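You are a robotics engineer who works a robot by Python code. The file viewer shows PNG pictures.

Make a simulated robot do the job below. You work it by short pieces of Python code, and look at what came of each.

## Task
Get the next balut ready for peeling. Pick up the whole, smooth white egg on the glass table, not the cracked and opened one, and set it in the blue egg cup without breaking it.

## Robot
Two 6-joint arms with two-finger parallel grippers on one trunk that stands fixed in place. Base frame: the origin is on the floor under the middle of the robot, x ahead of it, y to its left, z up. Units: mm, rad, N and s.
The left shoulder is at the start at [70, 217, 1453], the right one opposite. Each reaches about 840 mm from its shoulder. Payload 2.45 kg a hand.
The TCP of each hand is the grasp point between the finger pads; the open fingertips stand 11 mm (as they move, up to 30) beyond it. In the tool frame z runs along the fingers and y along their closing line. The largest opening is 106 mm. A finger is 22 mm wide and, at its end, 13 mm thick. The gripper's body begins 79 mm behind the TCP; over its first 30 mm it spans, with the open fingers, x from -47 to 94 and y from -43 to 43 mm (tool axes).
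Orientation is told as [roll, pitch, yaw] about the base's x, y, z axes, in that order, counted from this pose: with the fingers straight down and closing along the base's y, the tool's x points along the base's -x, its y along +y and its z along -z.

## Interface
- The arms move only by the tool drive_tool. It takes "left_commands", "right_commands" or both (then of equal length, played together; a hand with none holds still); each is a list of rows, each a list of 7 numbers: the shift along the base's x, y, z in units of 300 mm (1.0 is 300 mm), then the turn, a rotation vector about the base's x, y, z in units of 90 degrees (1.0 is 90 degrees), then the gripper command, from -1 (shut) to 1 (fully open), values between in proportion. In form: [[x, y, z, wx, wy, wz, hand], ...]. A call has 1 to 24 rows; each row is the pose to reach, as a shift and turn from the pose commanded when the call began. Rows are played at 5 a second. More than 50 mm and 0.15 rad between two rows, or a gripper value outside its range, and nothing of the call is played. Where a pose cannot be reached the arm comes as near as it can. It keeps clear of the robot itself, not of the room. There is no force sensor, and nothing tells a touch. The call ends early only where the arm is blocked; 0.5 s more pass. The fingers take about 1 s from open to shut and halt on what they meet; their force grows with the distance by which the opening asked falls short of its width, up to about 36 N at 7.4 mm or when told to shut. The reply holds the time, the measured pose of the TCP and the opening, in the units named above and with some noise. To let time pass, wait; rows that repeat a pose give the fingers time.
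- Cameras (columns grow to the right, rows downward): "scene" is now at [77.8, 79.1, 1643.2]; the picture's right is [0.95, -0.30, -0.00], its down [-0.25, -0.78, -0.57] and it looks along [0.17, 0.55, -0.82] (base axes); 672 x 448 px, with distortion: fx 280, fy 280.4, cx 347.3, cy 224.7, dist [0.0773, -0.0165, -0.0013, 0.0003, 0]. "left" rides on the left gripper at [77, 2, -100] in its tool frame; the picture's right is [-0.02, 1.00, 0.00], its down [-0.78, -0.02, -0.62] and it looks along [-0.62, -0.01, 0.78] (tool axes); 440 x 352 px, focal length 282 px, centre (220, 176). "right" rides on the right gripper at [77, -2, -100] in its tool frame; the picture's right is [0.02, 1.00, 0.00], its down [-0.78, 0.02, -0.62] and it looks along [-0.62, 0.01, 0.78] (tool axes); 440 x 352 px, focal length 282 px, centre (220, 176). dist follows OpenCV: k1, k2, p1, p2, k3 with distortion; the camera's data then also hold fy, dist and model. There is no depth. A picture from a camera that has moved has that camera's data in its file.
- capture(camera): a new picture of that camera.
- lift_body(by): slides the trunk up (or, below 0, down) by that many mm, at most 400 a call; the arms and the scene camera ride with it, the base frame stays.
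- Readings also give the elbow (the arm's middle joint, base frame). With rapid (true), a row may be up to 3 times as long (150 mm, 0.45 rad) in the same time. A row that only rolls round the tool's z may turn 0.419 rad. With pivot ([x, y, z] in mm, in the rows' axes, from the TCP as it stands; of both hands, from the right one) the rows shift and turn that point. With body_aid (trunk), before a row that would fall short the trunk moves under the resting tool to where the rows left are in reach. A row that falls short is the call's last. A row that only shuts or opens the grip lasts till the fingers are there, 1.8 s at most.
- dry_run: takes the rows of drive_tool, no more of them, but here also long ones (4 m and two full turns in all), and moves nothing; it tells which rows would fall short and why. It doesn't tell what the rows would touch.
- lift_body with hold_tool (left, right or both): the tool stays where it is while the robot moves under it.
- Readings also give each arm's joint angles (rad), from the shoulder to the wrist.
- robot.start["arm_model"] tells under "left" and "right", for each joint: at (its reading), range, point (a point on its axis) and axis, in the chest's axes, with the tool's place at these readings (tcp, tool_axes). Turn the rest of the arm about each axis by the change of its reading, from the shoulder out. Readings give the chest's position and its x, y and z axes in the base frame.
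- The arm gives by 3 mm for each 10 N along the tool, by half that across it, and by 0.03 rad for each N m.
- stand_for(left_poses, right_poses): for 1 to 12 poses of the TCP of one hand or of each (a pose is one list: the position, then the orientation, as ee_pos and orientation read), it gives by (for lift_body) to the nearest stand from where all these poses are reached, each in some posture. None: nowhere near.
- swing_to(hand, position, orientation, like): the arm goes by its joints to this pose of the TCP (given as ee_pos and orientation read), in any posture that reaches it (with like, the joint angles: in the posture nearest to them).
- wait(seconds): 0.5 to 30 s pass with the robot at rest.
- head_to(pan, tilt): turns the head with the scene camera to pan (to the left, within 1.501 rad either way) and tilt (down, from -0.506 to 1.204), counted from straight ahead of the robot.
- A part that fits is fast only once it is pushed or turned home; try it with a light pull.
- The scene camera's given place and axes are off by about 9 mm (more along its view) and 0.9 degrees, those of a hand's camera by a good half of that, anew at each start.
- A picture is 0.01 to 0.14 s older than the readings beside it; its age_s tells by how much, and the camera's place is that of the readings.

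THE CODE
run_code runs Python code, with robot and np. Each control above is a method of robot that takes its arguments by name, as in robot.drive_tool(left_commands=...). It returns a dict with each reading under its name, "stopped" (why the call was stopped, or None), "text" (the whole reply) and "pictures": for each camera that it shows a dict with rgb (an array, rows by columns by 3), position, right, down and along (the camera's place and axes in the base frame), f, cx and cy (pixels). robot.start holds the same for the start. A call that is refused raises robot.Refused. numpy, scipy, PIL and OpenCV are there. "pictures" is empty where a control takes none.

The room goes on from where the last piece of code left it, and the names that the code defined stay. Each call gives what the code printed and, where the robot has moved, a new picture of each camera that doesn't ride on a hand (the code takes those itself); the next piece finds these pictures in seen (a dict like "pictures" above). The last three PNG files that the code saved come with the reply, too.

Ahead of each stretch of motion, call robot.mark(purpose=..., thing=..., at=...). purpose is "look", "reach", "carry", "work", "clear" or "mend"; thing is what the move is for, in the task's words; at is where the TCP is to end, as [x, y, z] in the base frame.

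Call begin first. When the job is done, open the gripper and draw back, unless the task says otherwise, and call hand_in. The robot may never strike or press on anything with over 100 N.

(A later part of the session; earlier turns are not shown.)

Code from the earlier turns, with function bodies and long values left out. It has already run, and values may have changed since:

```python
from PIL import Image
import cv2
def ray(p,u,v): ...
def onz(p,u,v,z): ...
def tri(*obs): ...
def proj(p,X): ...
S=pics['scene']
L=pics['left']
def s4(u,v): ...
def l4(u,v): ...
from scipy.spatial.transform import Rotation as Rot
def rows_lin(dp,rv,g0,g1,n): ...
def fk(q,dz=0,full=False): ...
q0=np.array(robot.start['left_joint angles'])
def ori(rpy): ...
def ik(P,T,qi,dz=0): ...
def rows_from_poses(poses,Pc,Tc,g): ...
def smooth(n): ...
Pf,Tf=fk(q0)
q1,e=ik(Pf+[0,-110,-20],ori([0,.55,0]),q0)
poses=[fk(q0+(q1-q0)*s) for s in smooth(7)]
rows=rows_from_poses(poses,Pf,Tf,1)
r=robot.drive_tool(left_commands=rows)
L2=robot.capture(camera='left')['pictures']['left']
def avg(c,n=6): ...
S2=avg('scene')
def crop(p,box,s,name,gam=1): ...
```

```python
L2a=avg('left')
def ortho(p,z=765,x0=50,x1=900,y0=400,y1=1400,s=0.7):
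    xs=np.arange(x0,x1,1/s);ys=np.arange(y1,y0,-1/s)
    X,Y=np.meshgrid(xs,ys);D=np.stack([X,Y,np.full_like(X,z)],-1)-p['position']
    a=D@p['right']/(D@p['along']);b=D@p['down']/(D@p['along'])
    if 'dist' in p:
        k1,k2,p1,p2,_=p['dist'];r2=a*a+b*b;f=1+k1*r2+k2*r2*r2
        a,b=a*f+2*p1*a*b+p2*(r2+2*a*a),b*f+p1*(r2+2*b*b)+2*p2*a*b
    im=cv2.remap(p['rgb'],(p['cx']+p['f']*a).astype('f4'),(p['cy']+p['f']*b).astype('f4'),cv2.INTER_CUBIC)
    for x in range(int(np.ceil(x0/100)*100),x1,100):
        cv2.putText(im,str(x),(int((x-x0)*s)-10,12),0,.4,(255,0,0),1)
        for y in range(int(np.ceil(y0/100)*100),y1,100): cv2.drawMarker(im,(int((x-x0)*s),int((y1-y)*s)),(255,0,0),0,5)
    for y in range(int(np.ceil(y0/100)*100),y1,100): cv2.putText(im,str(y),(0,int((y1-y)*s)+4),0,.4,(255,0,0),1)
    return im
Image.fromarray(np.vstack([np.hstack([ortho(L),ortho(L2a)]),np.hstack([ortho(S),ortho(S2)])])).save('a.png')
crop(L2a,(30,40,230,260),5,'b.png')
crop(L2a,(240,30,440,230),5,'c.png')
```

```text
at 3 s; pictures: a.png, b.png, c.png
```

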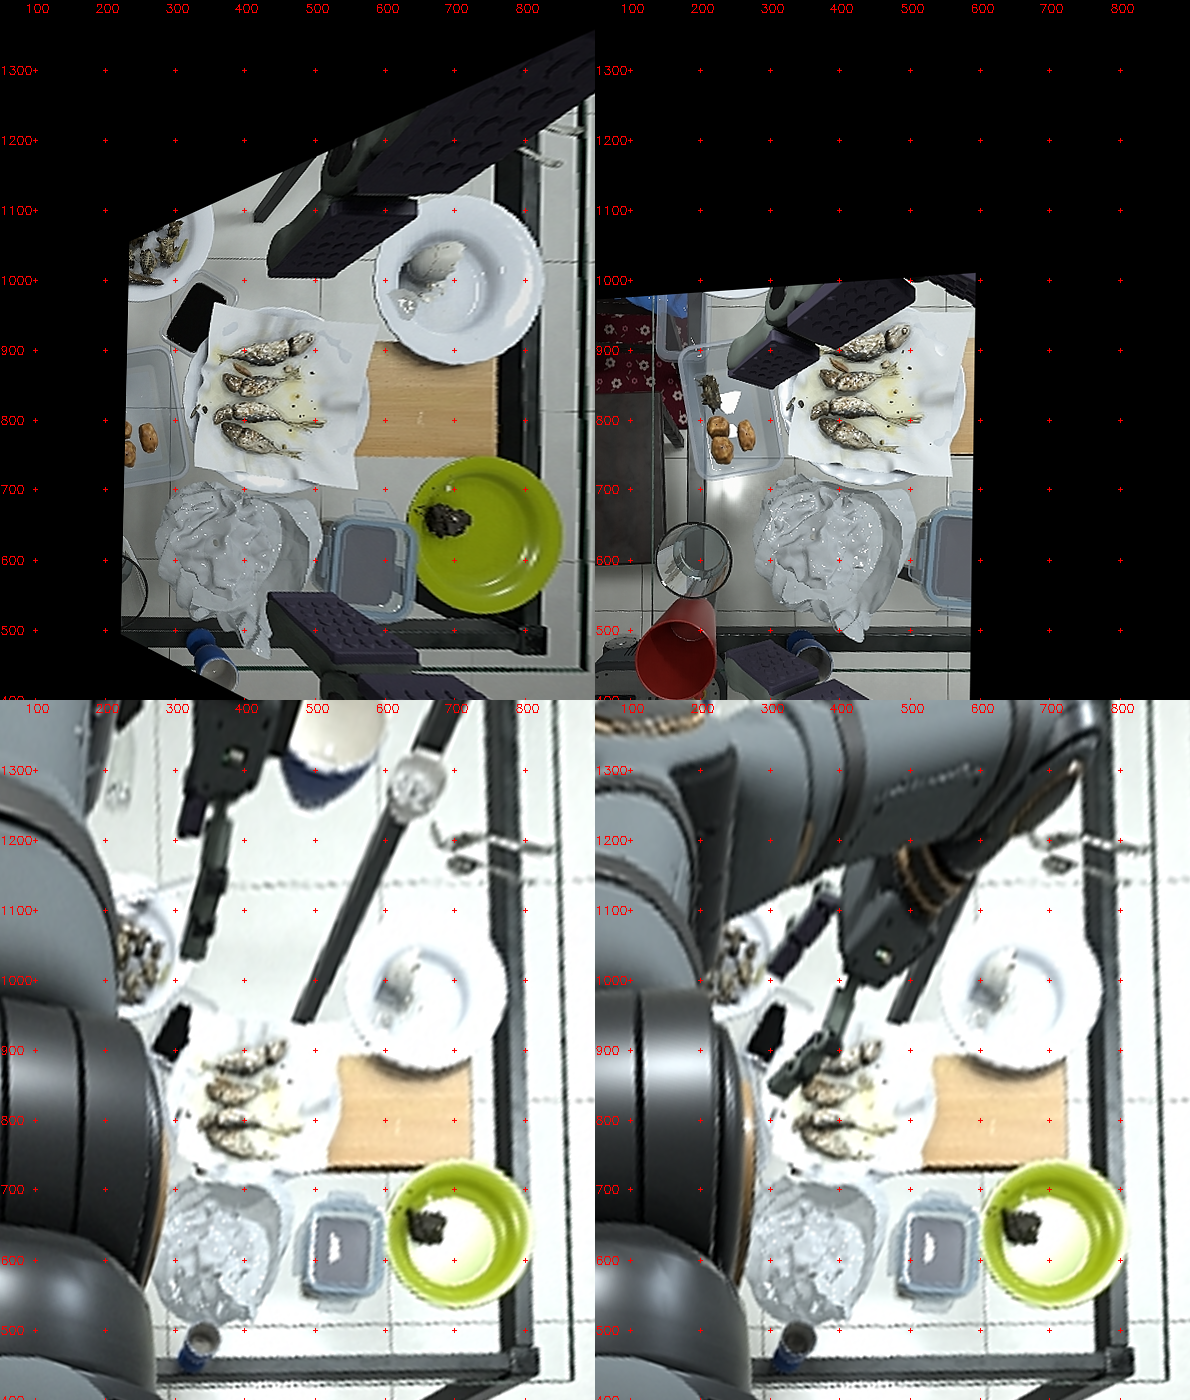

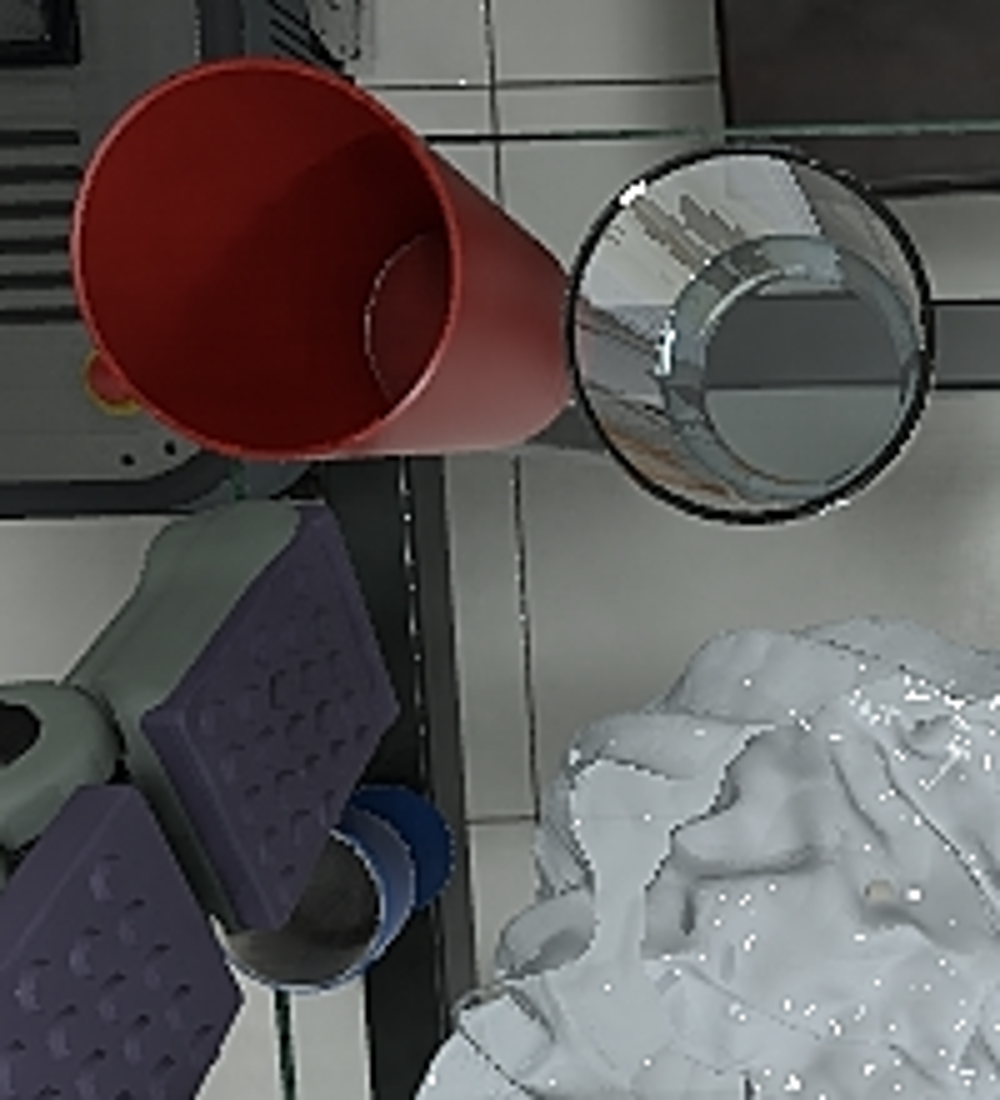

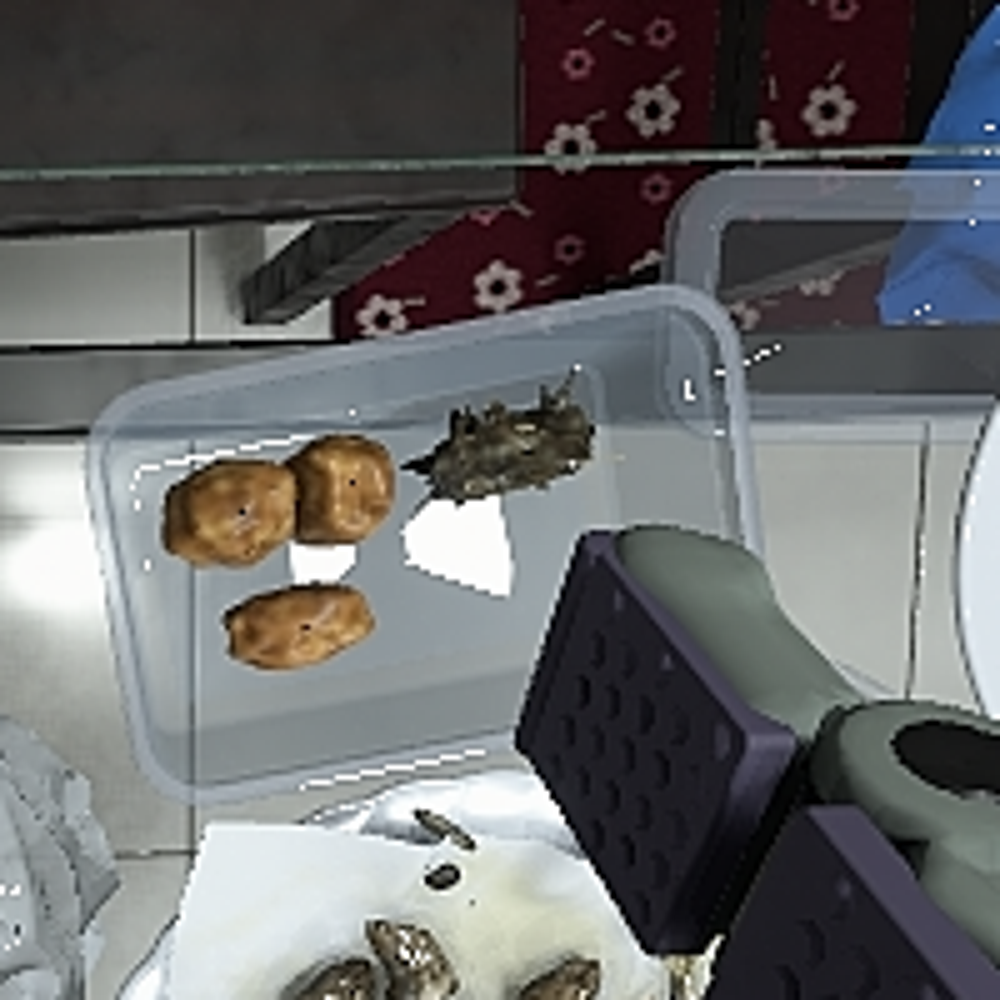

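```python
robot.mark(purpose='look',thing='whole white egg',at=[255,662,1068])
r=robot.head_to(pan=0.45,tilt=1.15);print(r['text'])
S3=avg('scene');print({k:v for k,v in S3.items() if k!='rgb'})
c=proj(S3,[300,600,770]).astype(int);print(c)
crop(S3,(max(c[0]-110,0),c[1]-90,c[0]+110,c[1]+90),6,'a.png',1.3)
```

```text
clock: 4.2
left_ee_pos: [255.1, 662.2, 1068.8]
left_orientation: [-0.002, 0.548, -0.007]
left_grip_width: 106.1
left_joint angles: [0.012, 1.147, 0.0, 1.038, 0.932, -1.854, -0.508]
left_elbow: [102.3, 486.3, 1330.3]
right_ee_pos: [532.3, -214.7, 1026.6]
right_orientation: [-0.001, 0.002, 0.0]
right_grip_width: 105.8
right_joint angles: [0.389, 0.0, 0.0, 1.449, -0.002, -1.836, 0.0]
right_elbow: [209.4, -214.1, 1189.6]
trunk travel left (down, up): [-925.0, 15.0]
chest position: [4.1, 2.2, 1451.6]
chest axes: [[1.0, 0.0, -0.0025], [0.0, 1.0, -0.0017], [0.0025, 0.0017, 1.0]]
head pan, tilt: [0.449, 1.15]
{'position': array([ 112.4,   30.9, 1629.1]), 'right': array([ 4.342e-01, -9.008e-01,  4.000e-04]), 'down': array([-0.8233, -0.397 , -0.4057]), 'along': array([ 0.3657,  0.1758, -0.914 ]), 'f': 280.0, 'cx': 347.3, 'cy': 224.7, 'fy': 280.4, 'dist': array([ 0.0773, -0.0165, -0.0013,  0.0003,  0.    ]), 'model': 'radial', 'age_s': 0.133}
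[218 215]
at 4 s; pictures: scene, a.png
```

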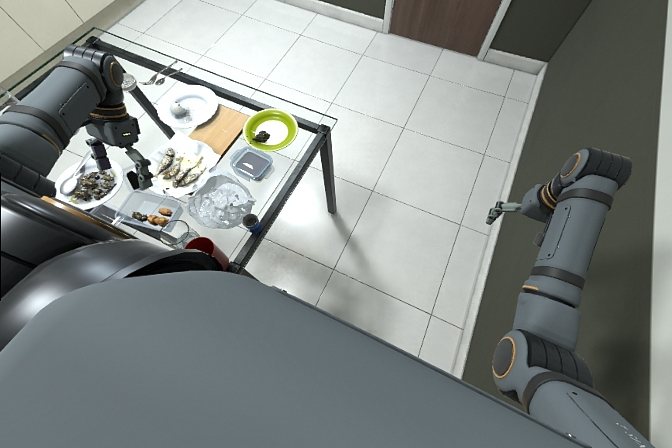

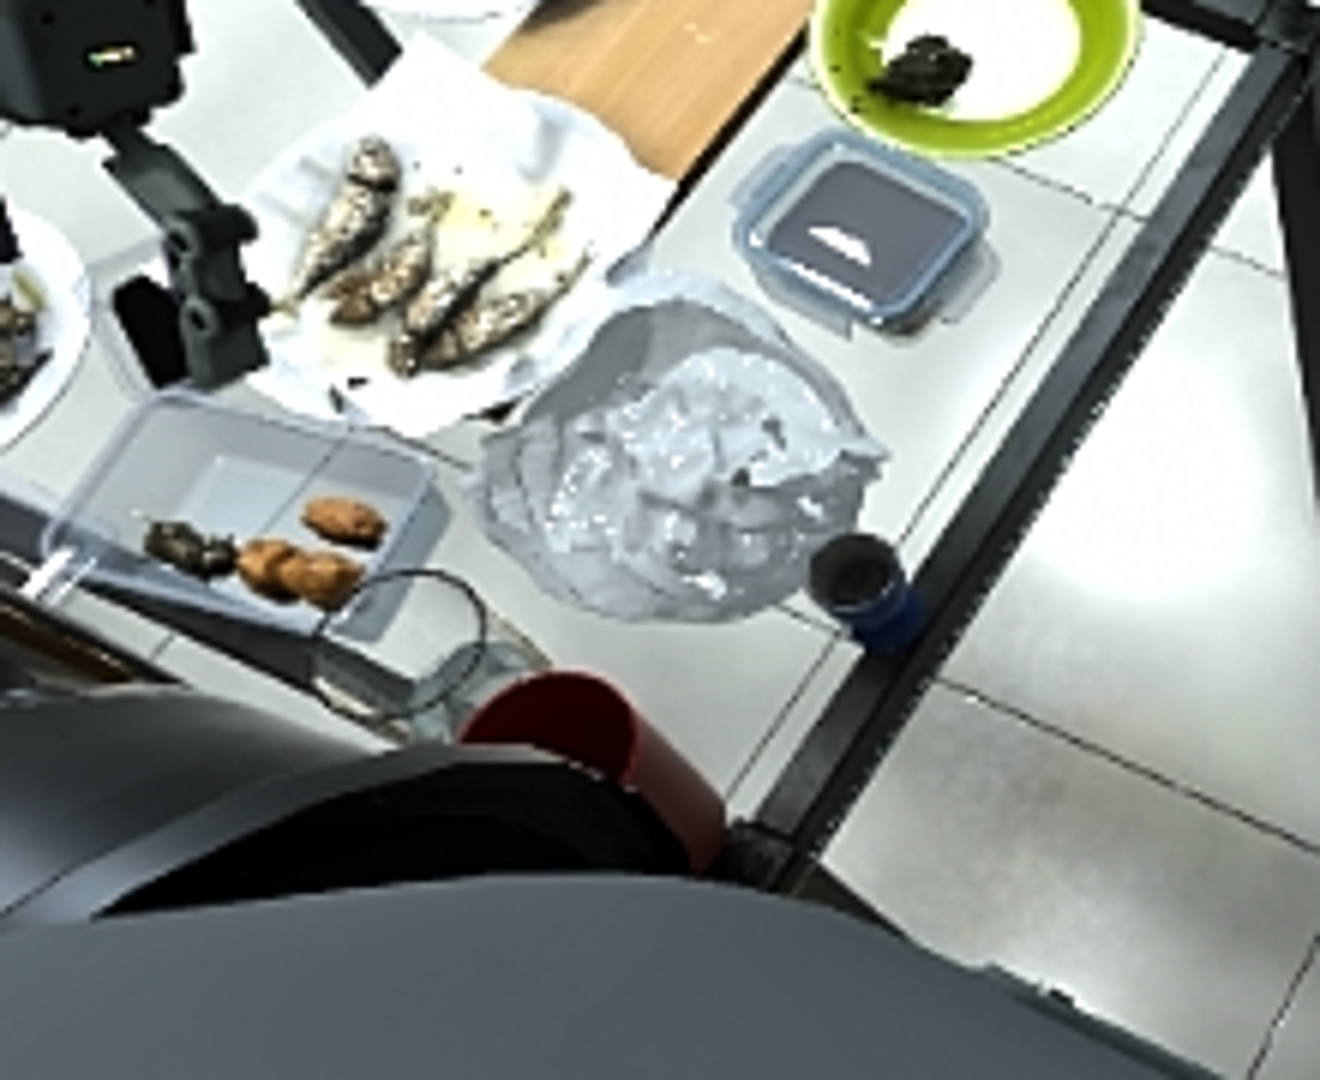

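```python
crop(S3,(30,130,150,230),10,'a.png',2.0)
a=L2a['rgb'][150:310,110:270].astype(float)
a=np.clip((a-90)/(220-90),0,1)
Image.fromarray((a*255).astype(np.uint8)).resize((1120,1120),Image.BICUBIC).save('b.png')
a=L['rgb'][30:190,30:190].astype(float)
a=np.clip((a-80)/(200-80),0,1)
Image.fromarray((a*255).astype(np.uint8)).resize((1120,1120),Image.BICUBIC).save('c.png')
print('spot',tri((L,315/2.5-.5,248/2.5-.5),(L2a,30+880/5-.5,40+891/5-.5)))
```

```text
spot (array([351.1, 634. , 786.8]), [np.float64(3.1), np.float64(3.1)])
at 4 s; pictures: a.png, b.png, c.png
```

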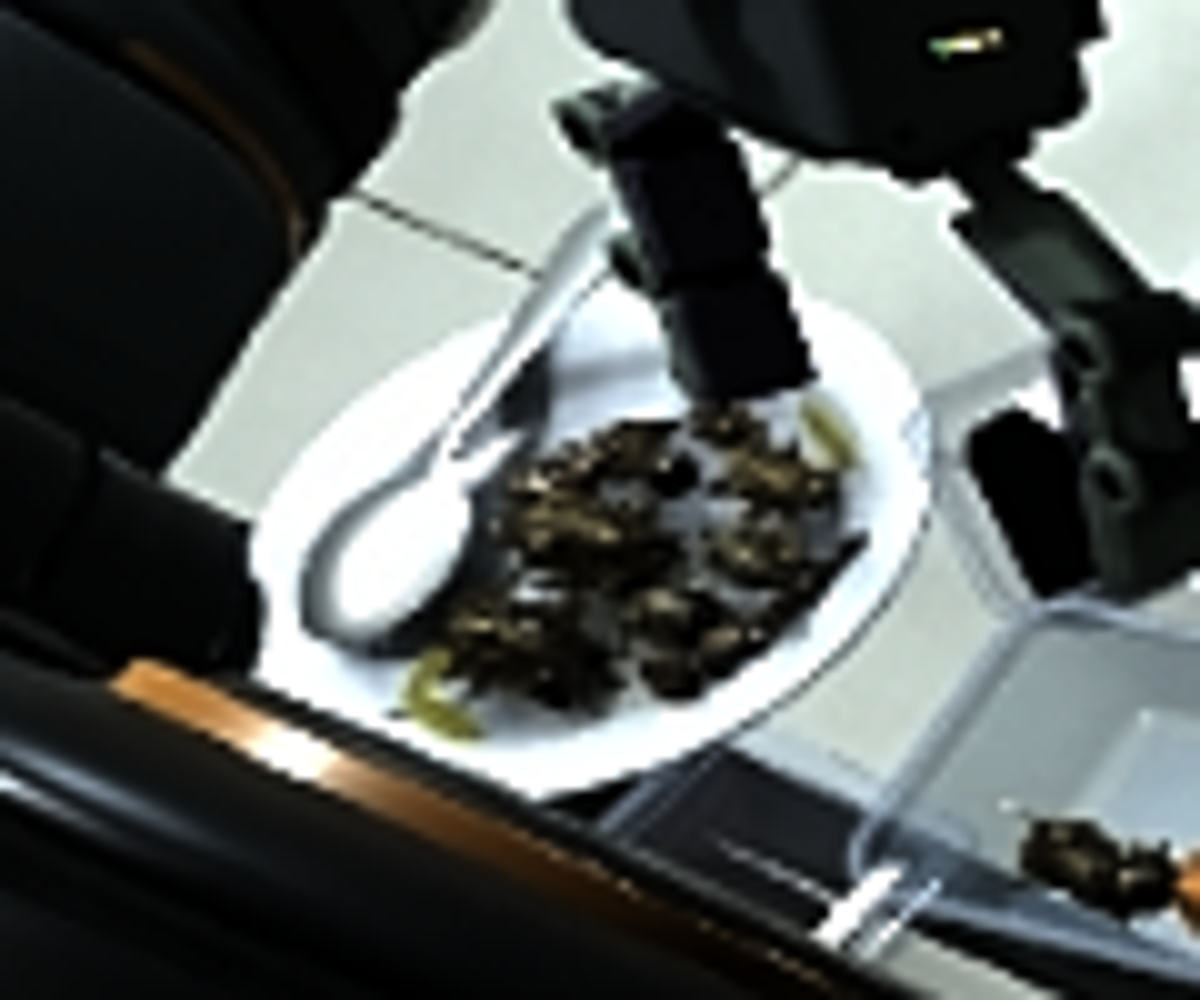

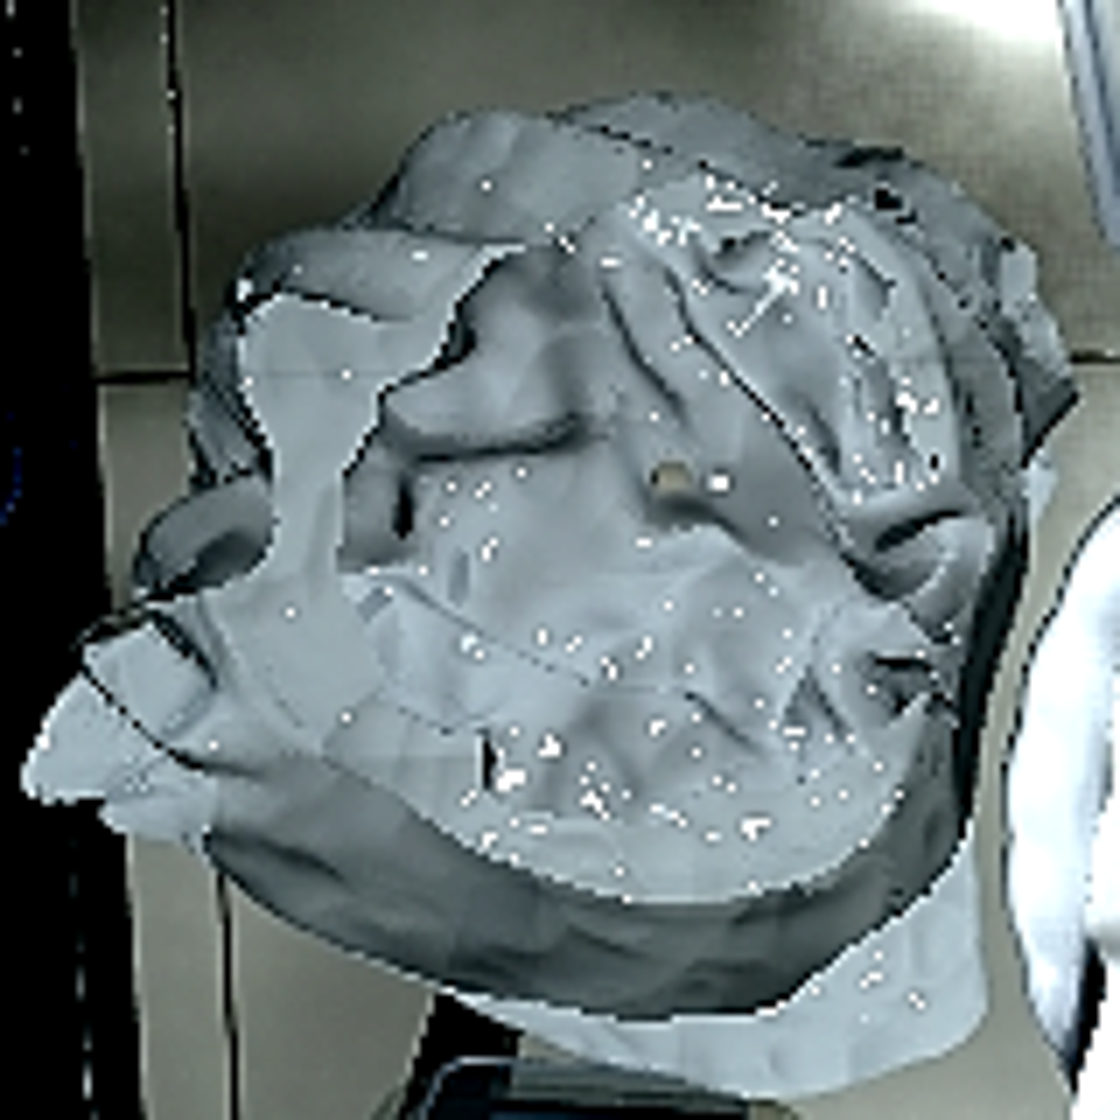

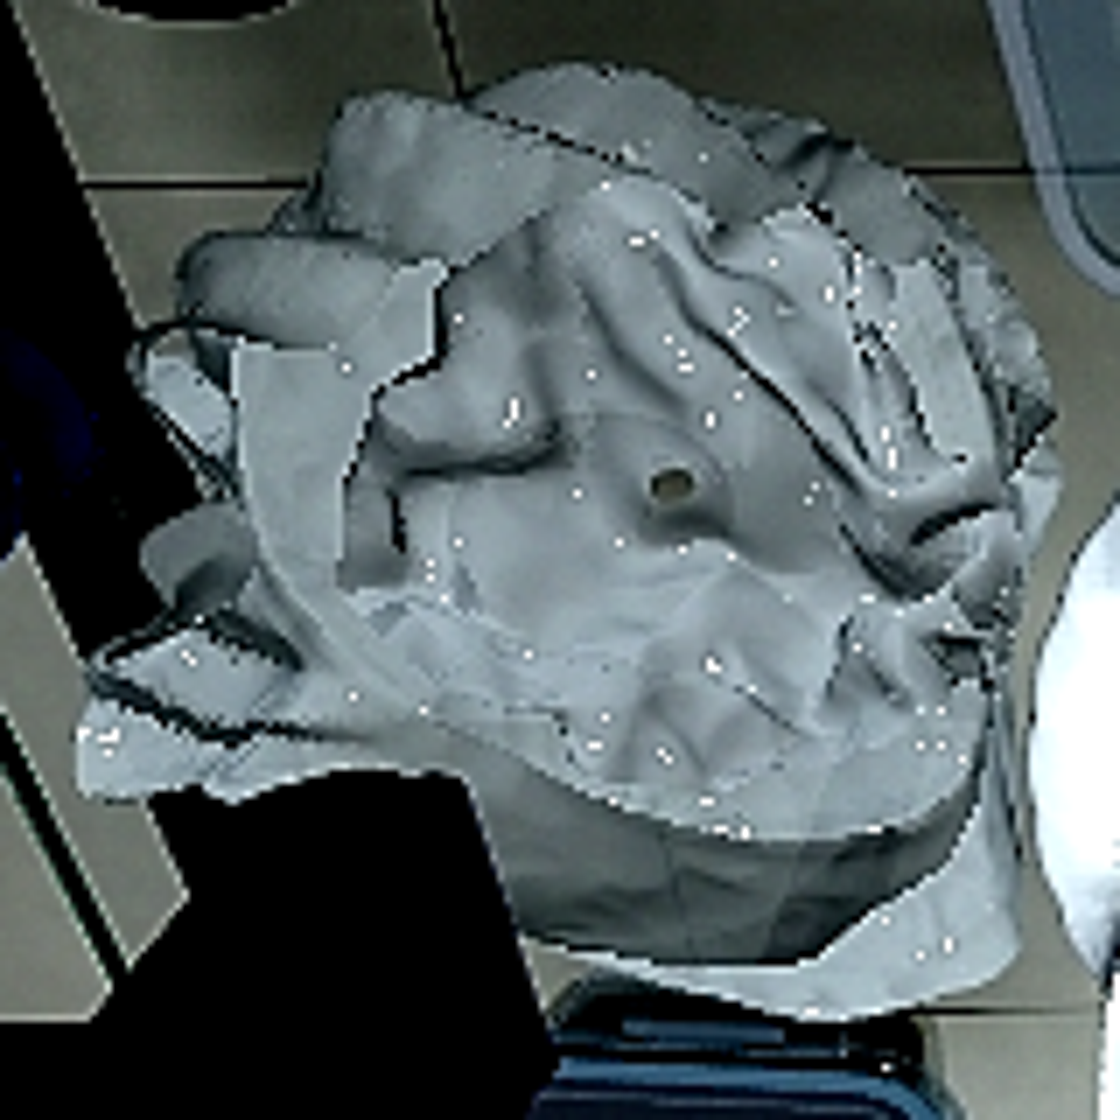

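```python
print('spot L',L['rgb'][98:101,125:128].reshape(-1,3).mean(0),'floor L',L['rgb'][30:40,140:160].reshape(-1,3).mean(0),'cracked',L['rgb'][224:232,336:344].reshape(-1,3).mean(0),L['rgb'][232:238,338:344].reshape(-1,3).mean(0),'bag',L['rgb'][105:112,105:115].reshape(-1,3).mean(0))
print('spot L2',L2a['rgb'][217:219,205:207].reshape(-1,3).mean(0),'floor L2',L2a['rgb'][150:158,170:180].reshape(-1,3).mean(0),'bag',L2a['rgb'][222:230,185:195].reshape(-1,3).mean(0))
def l2(u,v): return (L2a,u/3-.5,v/3-.5)
print('board corner',tri(l4(527,484),l2(846,1000)))
print('cup foot',tri((L,222/6-.5,497/6-.5),(L2a,30+420/5-.5,40+815/5-.5)))
def bb(u,v): return (L2a,110+u/7-.5,150+v/7-.5)
def cc(u,v): return (L,30+u/7-.5,30+v/7-.5)
for n,a,b in [('spot',(670,478),(672,486)),('dark slit',(403,510),(398,525)),('fold',(385,405),(375,395)),('tip',(22,770),(78,770)),('rim r',(1075,395),(1055,410)),('fold2',(910,525),(950,522)),('rim corner',(243,310),(235,345)),('ridge end',(580,425),(553,430)),('corner',(340,560),(338,585))]:
    print(n,tri(bb(*a),cc(*b)))
def chroma(p,box,s):
    a=p['rgb'][box[1]:box[3],box[0]:box[2]].astype(float)
    c=cv2.GaussianBlur(a[...,0]-a[...,2],(0,0),1.0)
    c=np.clip((c+14)/20,0,1)
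    return cv2.resize((c*255).astype(np.uint8),None,fx=s,fy=s,interpolation=cv2.INTER_CUBIC)
Image.fromarray(np.hstack([chroma(L2a,(110,150,270,310),4),chroma(L,(30,30,190,190),4)])).save('a.png')
```

```text
spot L [105.44444444 108.11111111 103.44444444] floor L [ 98.125 100.985  96.72 ] cracked [156.609375 160.140625 153.609375] [187.25       191.69444444 184.55555556] bag [143.25714286 150.57142857 154.11428571]
spot L2 [153.75 156.75 149.75] floor L2 [130.9875 134.75   130.0875] bag [162.2375 170.55   174.05  ]
board corner (array([547.5, 750. , 776.8]), [np.float64(0.0), np.float64(0.0)])
cup foot (array([337. , 481.6, 742.1]), [np.float64(0.8), np.float64(0.8)])
spot (array([351.6, 633.6, 786. ]), [np.float64(3.0), np.float64(3.0)])
dark slit (array([353.4, 579.4, 799.4]), [np.float64(3.1), np.float64(3.1)])
fold (array([336.5, 570.5, 772.8]), [np.float64(4.2), np.float64(4.2)])
tip (array([395.7, 507.9, 826. ]), [np.float64(3.8), np.float64(3.8)])
rim r (array([333.8, 718.2, 793.9]), [np.float64(2.8), np.float64(2.8)])
fold2 (array([371.4, 685.8, 760.7]), [np.float64(2.1), np.float64(2.1)])
rim corner (array([319.6, 543.4, 774.5]), [np.float64(1.3), np.float64(1.3)])
ridge end (array([336.5, 615.6, 794.8]), [np.float64(4.1), np.float64(4.1)])
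corner (array([360.2, 569.1, 811.9]), [np.float64(2.6), np.float64(2.6)])
at 4 s; pictures: a.png
```

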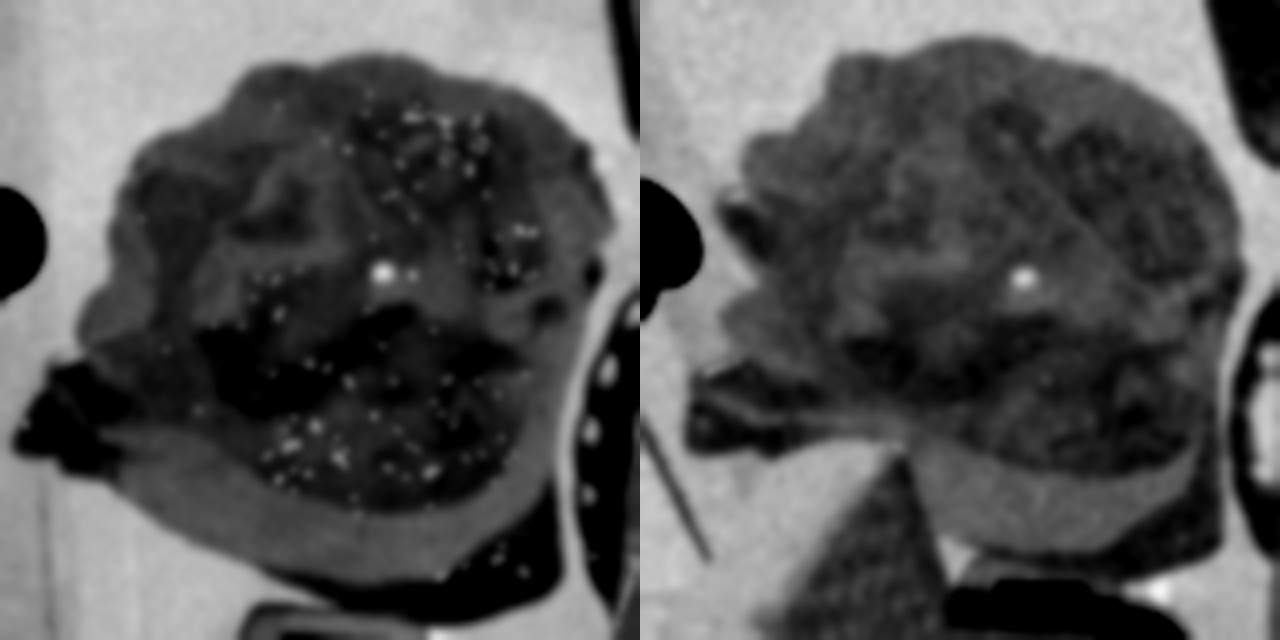

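```python
def state(r):
    return np.array(r['left_ee_pos']),ori(r['left_orientation']),np.array(r['left_joint angles'])
Pc,Tc,qc=state(r)
for P in ([345,634,1100],[345,634,1070],[345,634,1000],[345,634,965],[335,470,1040],[335,470,1100]):
    for yaw in (0,0.6,-0.6):
        q,e=ik(np.array(P,float),ori([0,0,yaw]),qc);print(P,yaw,q.round(2),round(e,1))
print(robot.stand_for(left_poses=[[350,634,765,0,0,0],[350,634,900,0,0,0],[335,470,830,0,0,0],[335,470,900,0,0,0]])['text'])
```

```text
[345, 634, 1100] 0 [-0.45  1.57  0.    1.25  1.72 -1.18 -0.35] 18.7
[345, 634, 1100] 0.6 [-0.45  1.57  0.    1.25  1.72 -1.18  0.25] 18.7
[345, 634, 1100] -0.6 [-0.45  1.57  0.    1.25  1.72 -1.18 -0.95] 18.7
[345, 634, 1070] 0 [-0.54  1.57  0.    1.27  1.75 -1.07 -0.35] 7.8
[345, 634, 1070] 0.6 [-0.54  1.57  0.    1.27  1.75 -1.07  0.25] 7.8
[345, 634, 1070] -0.6 [-0.54  1.57  0.    1.27  1.75 -1.07 -0.95] 7.8
[345, 634, 1000] 0 [-0.18  1.16  0.    1.15  1.26 -1.24 -0.4 ] 0.0
[345, 634, 1000] 0.6 [-0.18  1.16  0.    1.15  1.26 -1.24  0.2 ] 0.0
[345, 634, 1000] -0.6 [-0.18  1.16  0.    1.15  1.26 -1.24 -1.  ] 0.0
[345, 634, 965] 0 [-0.07  1.03  0.    1.04  1.13 -1.25 -0.48] 0.0
[345, 634, 965] 0.6 [-0.07  1.03  0.    1.04  1.13 -1.25  0.12] 0.0
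[345, 634, 965] -0.6 [-0.07  1.03  0.    1.04  1.13 -1.25 -1.08] 0.0
[335, 470, 1040] 0 [-0.62  1.57  0.    1.81  1.41 -1.    0.29] 18.4
[335, 470, 1040] 0.6 [-0.62  1.57  0.    1.81  1.41 -1.    0.89] 18.4
[335, 470, 1040] -0.6 [-0.62  1.57  0.    1.81  1.41 -1.   -0.31] 18.4
[335, 470, 1100] 0 [-0.45  1.57  0.    1.83  1.46 -1.22  0.28] 44.0
[335, 470, 1100] 0.6 [-0.45  1.57  0.    1.83  1.46 -1.22  0.88] 44.0
[335, 470, 1100] -0.6 [-0.45  1.57  0.    1.83  1.46 -1.22 -0.32] 44.0
by: None
at 4 s; pictures: scene
```

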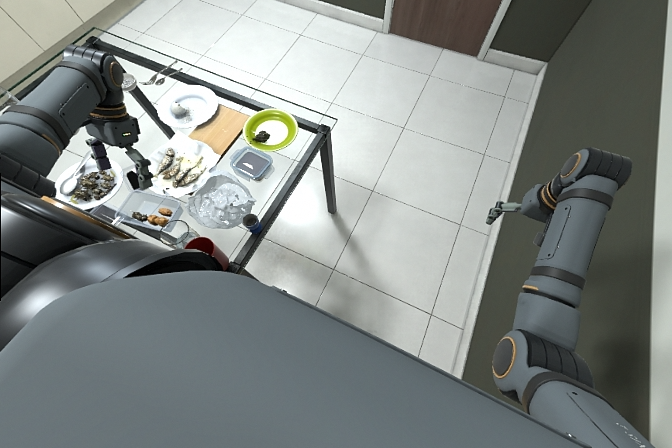

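```python
Pm,Tm=fk(qc)
q2,e=ik(np.array([345,630,910.])+(Pm-Pc),ori([0,0.12,0]),qc);print(q2.round(2),e)
poses=[fk(qc+(q2-qc)*s) for s in smooth(8)]
print([p.round() for p,_ in poses])
rows=rows_from_poses(poses,Pm,Tm,1)
d=robot.dry_run(left_commands=rows);print(d['text'])
if 'every row is in reach' in d['text']:
    robot.mark(purpose='reach',thing='whole white egg',at=[345,630,910])
    r=robot.drive_tool(left_commands=rows);print(r['text'])
    L3=avg('left')
    crop(L3,(0,0,440,352),3,'l.png')
```

```text
[ 0.24  0.82  0.    0.69  0.79 -1.3  -0.62] 8.632141002068102e-12
[array([ 255.,  661., 1063.]), array([ 264.,  661., 1043.]), array([ 277.,  659., 1016.]), array([293., 655., 986.]), array([310., 647., 957.]), array([326., 639., 934.]), array([337., 632., 917.]), array([342., 629., 911.])]
every row is in reach
clock: 6.3
left_ee_pos: [345.2, 628.0, 908.8]
left_orientation: [-0.002, 0.131, 0.005]
left_grip_width: 106.1
left_joint angles: [0.258, 0.81, 0.0, 0.67, 0.775, -1.3, -0.627]
left_elbow: [151.0, 431.5, 1263.2]
right_ee_pos: [532.1, -214.8, 1026.6]
right_orientation: [-0.001, 0.002, 0.0]
right_grip_width: 105.8
right_joint angles: [0.387, 0.0, 0.0, 1.45, -0.002, -1.838, 0.0]
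right_elbow: [210.4, -216.4, 1186.4]
left joints allow a turn about the tool's z of: [2.269, -3.491]
trunk travel left (down, up): [-925.0, 15.0]
chest position: [3.1, 1.8, 1452.8]
chest axes: [[1.0, 0.0, -0.0025], [0.0, 1.0, -0.0014], [0.0025, 0.0014, 1.0]]
head pan, tilt: [0.449, 1.15]
at 6 s; pictures: scene, l.png
```

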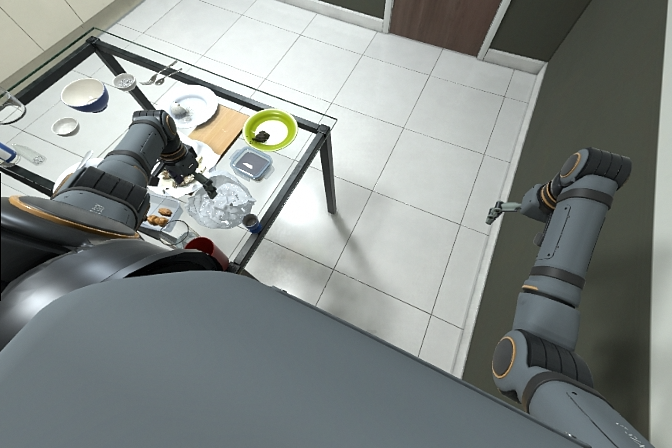

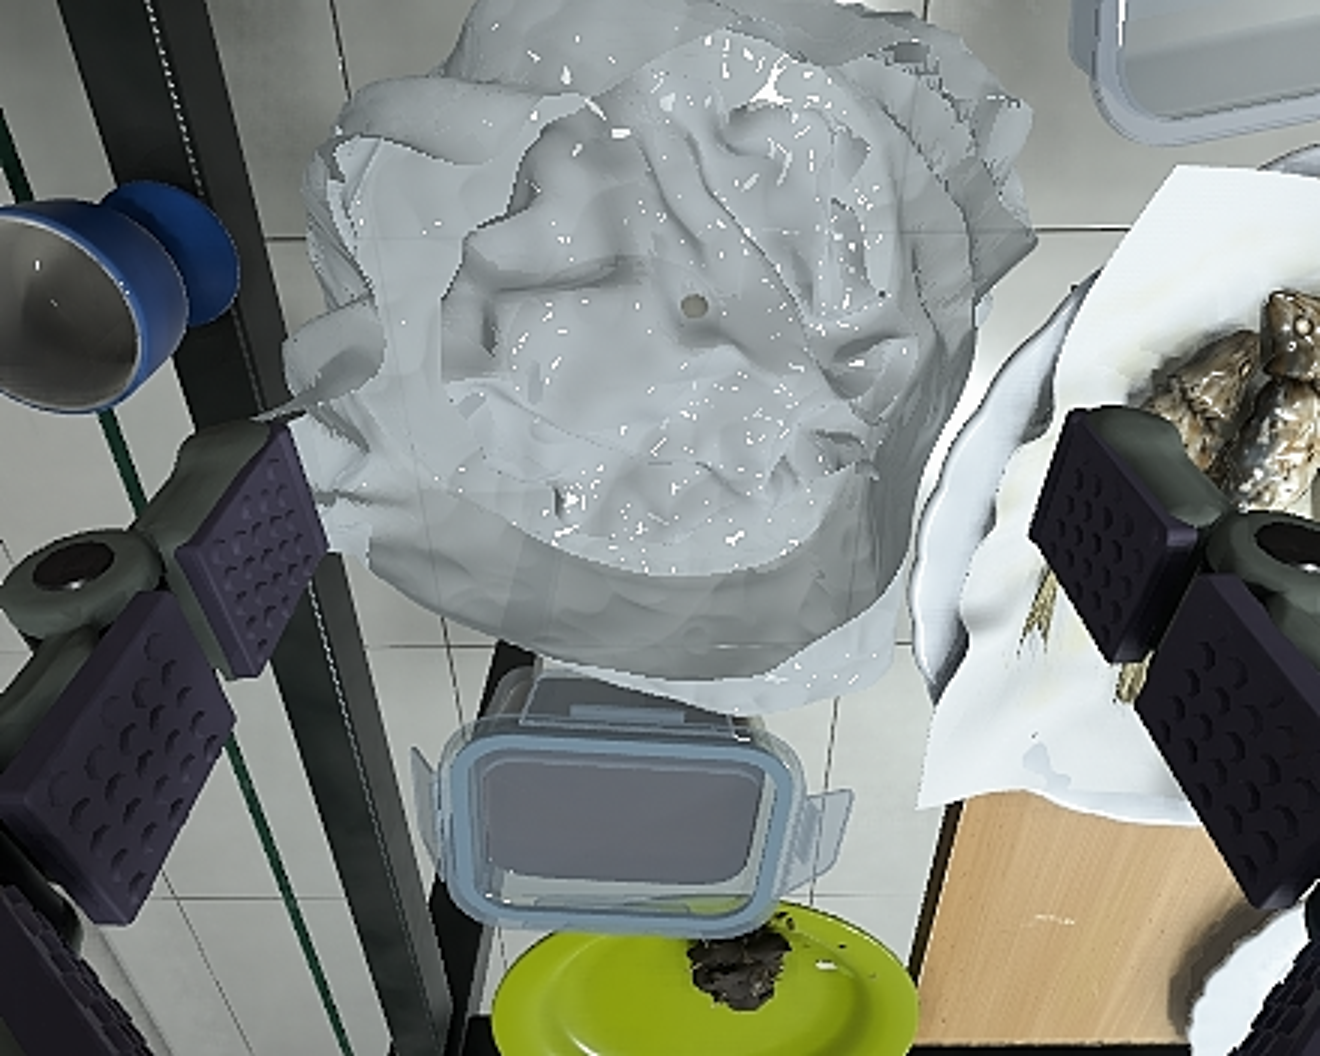

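```python
def avgf(c,n=20):
    ps=[robot.capture(camera=c)['pictures'][c] for _ in range(n)]
    p=dict(ps[-1]);p['f32']=np.mean([x['rgb'].astype(float) for x in ps],0);p['rgb']=p['f32'].round().astype(np.uint8)
    for k in ('position','right','down','along'): p[k]=np.mean([x[k] for x in ps],0)
    return p
L3=avgf('left')
a=L3['f32'][40:170,150:300]
Image.fromarray((np.clip((a-125)/60,0,1)*255).astype(np.uint8)).resize((1200,1040),Image.BICUBIC).save('a.png')
a=L3['f32'][0:240,90:350];c=cv2.GaussianBlur(a[...,0]-a[...,2],(0,0),.7)
Image.fromarray((np.clip((c+15)/14,0,1)*255).astype(np.uint8)).resize((1040,960),Image.BICUBIC).save('b.png')
S4=avg('scene');crop(S4,(0,40,200,210),6,'c.png',1.8)
print(L3['f32'][100:105,229:234].round(0).reshape(-1,3))
print('spot',tri((L,315/2.5-.5,248/2.5-.5),bb(670,478),(L3,694/3-.5,306/3-.5)))
```

```text
[[117. 120. 113.]
 [122. 125. 118.]
 [118. 120. 113.]
 [116. 118. 111.]
 [112. 115. 108.]
 [120. 122. 115.]
 [124. 127. 119.]
 [119. 122. 115.]
 [120. 123. 115.]
 [117. 120. 113.]
 [120. 122. 115.]
 [125. 128. 120.]
 [123. 125. 118.]
 [121. 123. 116.]
 [118. 121. 114.]
 [124. 126. 119.]
 [126. 129. 121.]
 [126. 129. 122.]
 [124. 127. 120.]
 [121. 124. 117.]
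 [123. 126. 120.]
 [124. 127. 120.]
 [124. 127. 120.]
 [122. 126. 119.]
 [117. 120. 115.]]
spot (array([348.6, 636. , 793.7]), [np.float64(3.3), np.float64(3.6), np.float64(1.6)])
at 6 s; pictures: a.png, b.png, c.png
```

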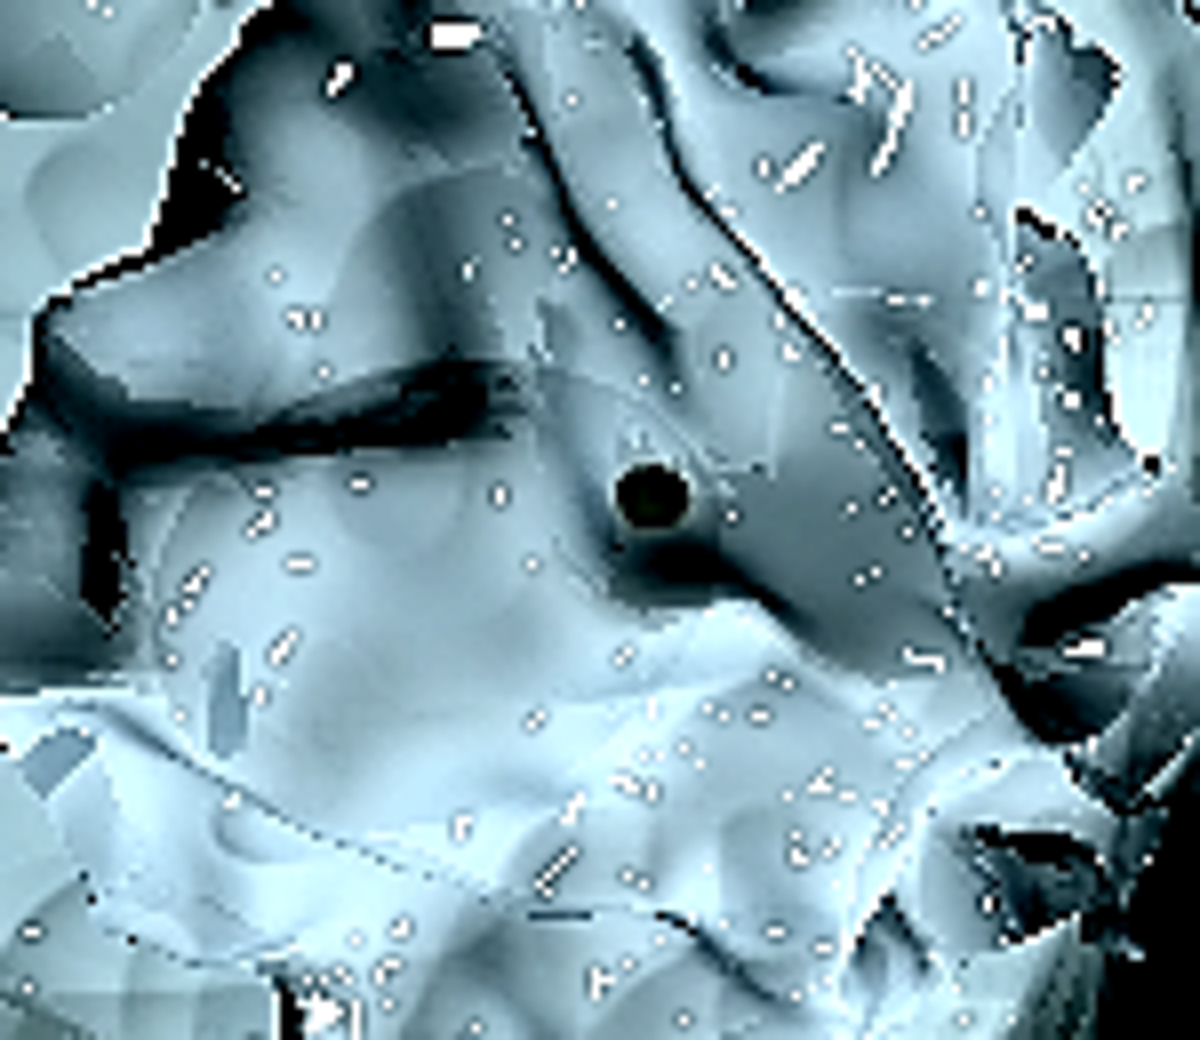

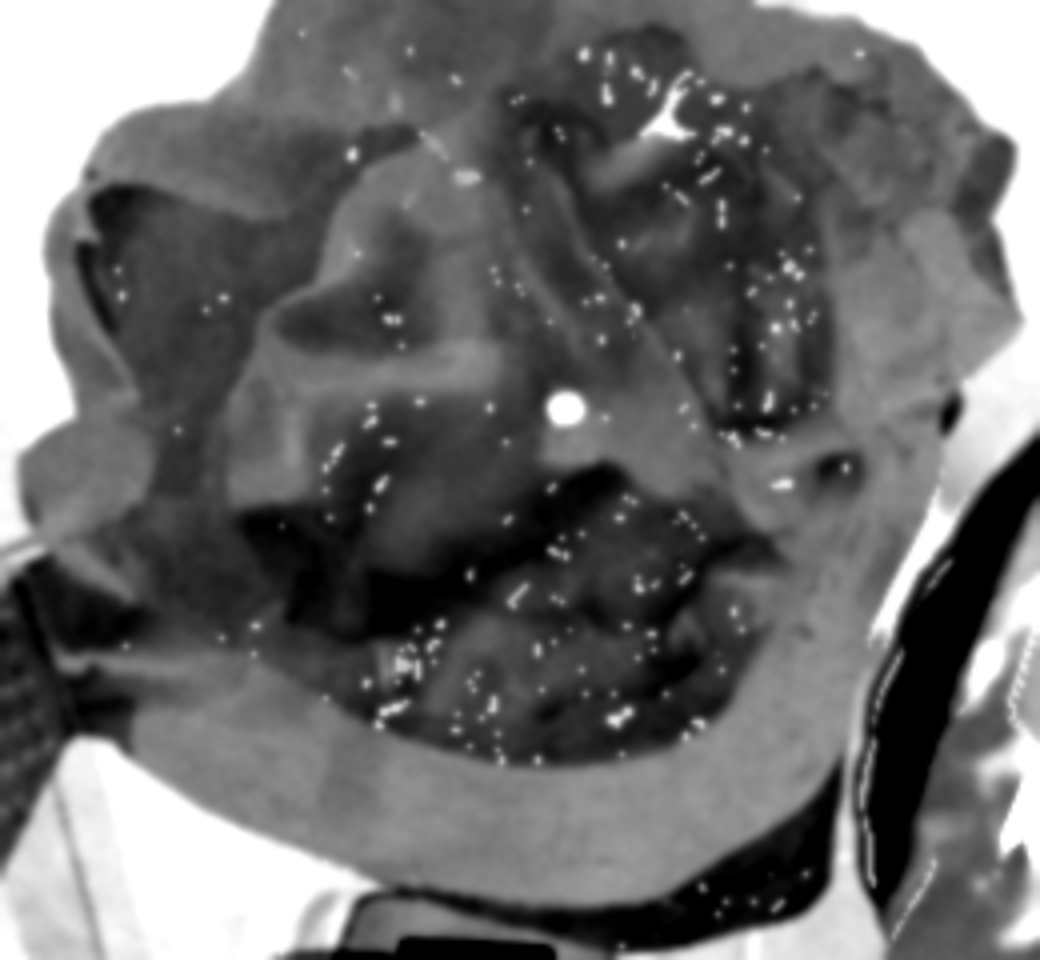

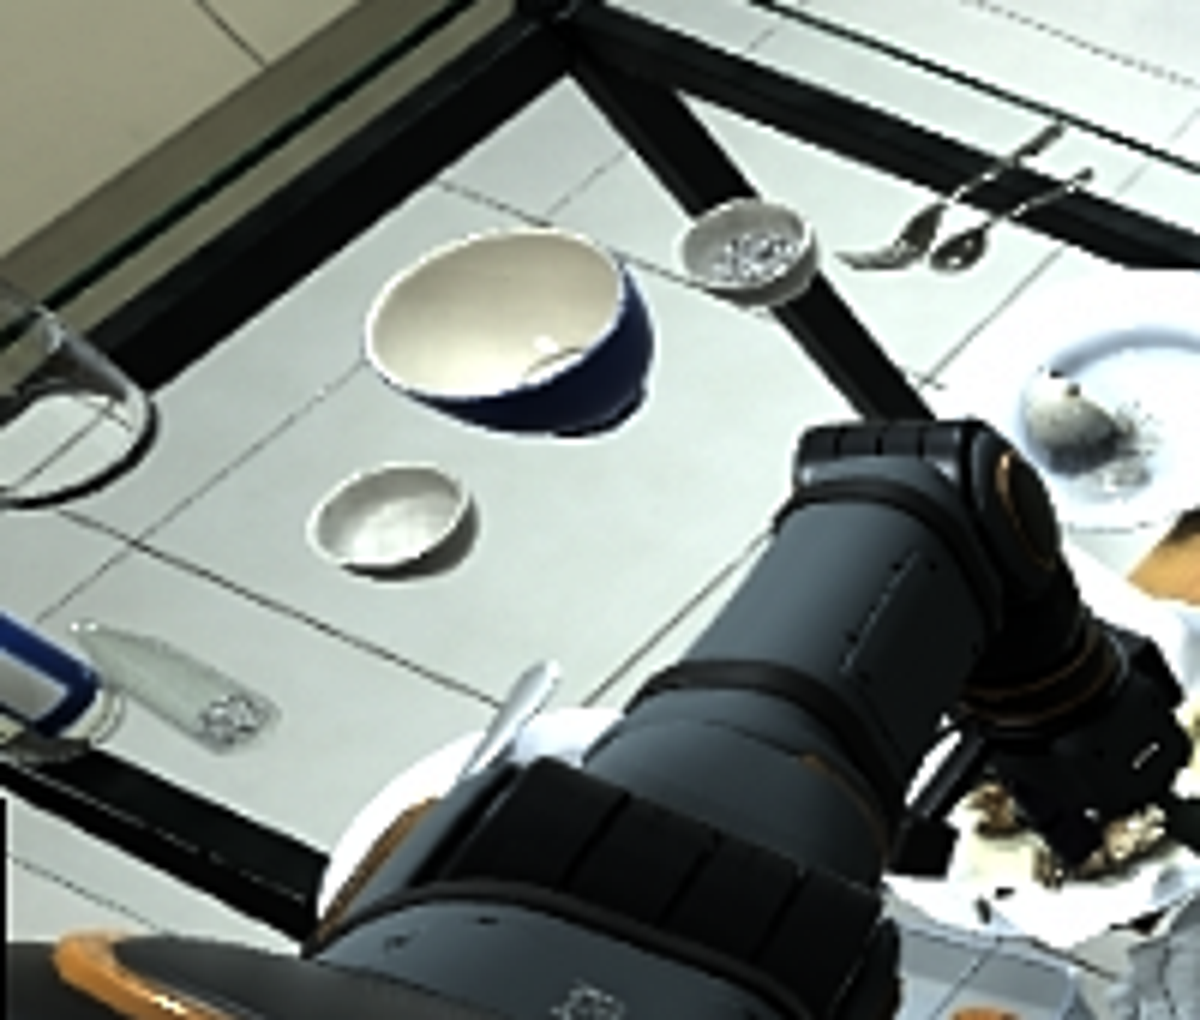

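```python
ps=[robot.capture(camera='left')['pictures']['left']['rgb'].astype(float) for _ in range(60)]
print(np.std(ps,0).mean())
L3['f32']=(np.mean(ps,0)*3+L3['f32'])/4
def clean(a):
    g=a.mean(2).astype('f4')
    med=cv2.medianBlur(g,5)
    m=((g-med)>9).astype(np.uint8);m=cv2.dilate(m,np.ones((3,3),np.uint8))
    out=g.copy();w=(1-m).astype('f4')
    fill=cv2.GaussianBlur(g*w,(0,0),1.5)/np.maximum(cv2.GaussianBlur(w,(0,0),1.5),1e-6)
    out[m>0]=fill[m>0]
    return out
g=clean(L3['f32'])
hp=g-cv2.GaussianBlur(g,(0,0),3)
box=(140,30,300,190)
def show(a,box,s,lo,hi): 
    return cv2.resize((np.clip((a[box[1]:box[3],box[0]:box[2]]-lo)/(hi-lo),0,1)*255).astype(np.uint8),None,fx=s,fy=s,interpolation=cv2.INTER_CUBIC)
Image.fromarray(show(hp,box,7,-4,4)).save('a.png')
Image.fromarray(show(g,box,7,140,185)).save('b.png')
f=L3['f32']
# remove the film's own shading: film is bluish, what lies under it is neutral
u=f[...,0]-0.0; comb=f[...,0]*1.0-f[...,2]*0.86
Image.fromarray(show(cv2.medianBlur(comb.astype('f4'),3),box,7,8,18)).save('c.png')
```

```text
5.757587760065255
at 6 s; pictures: a.png, b.png, c.png
```

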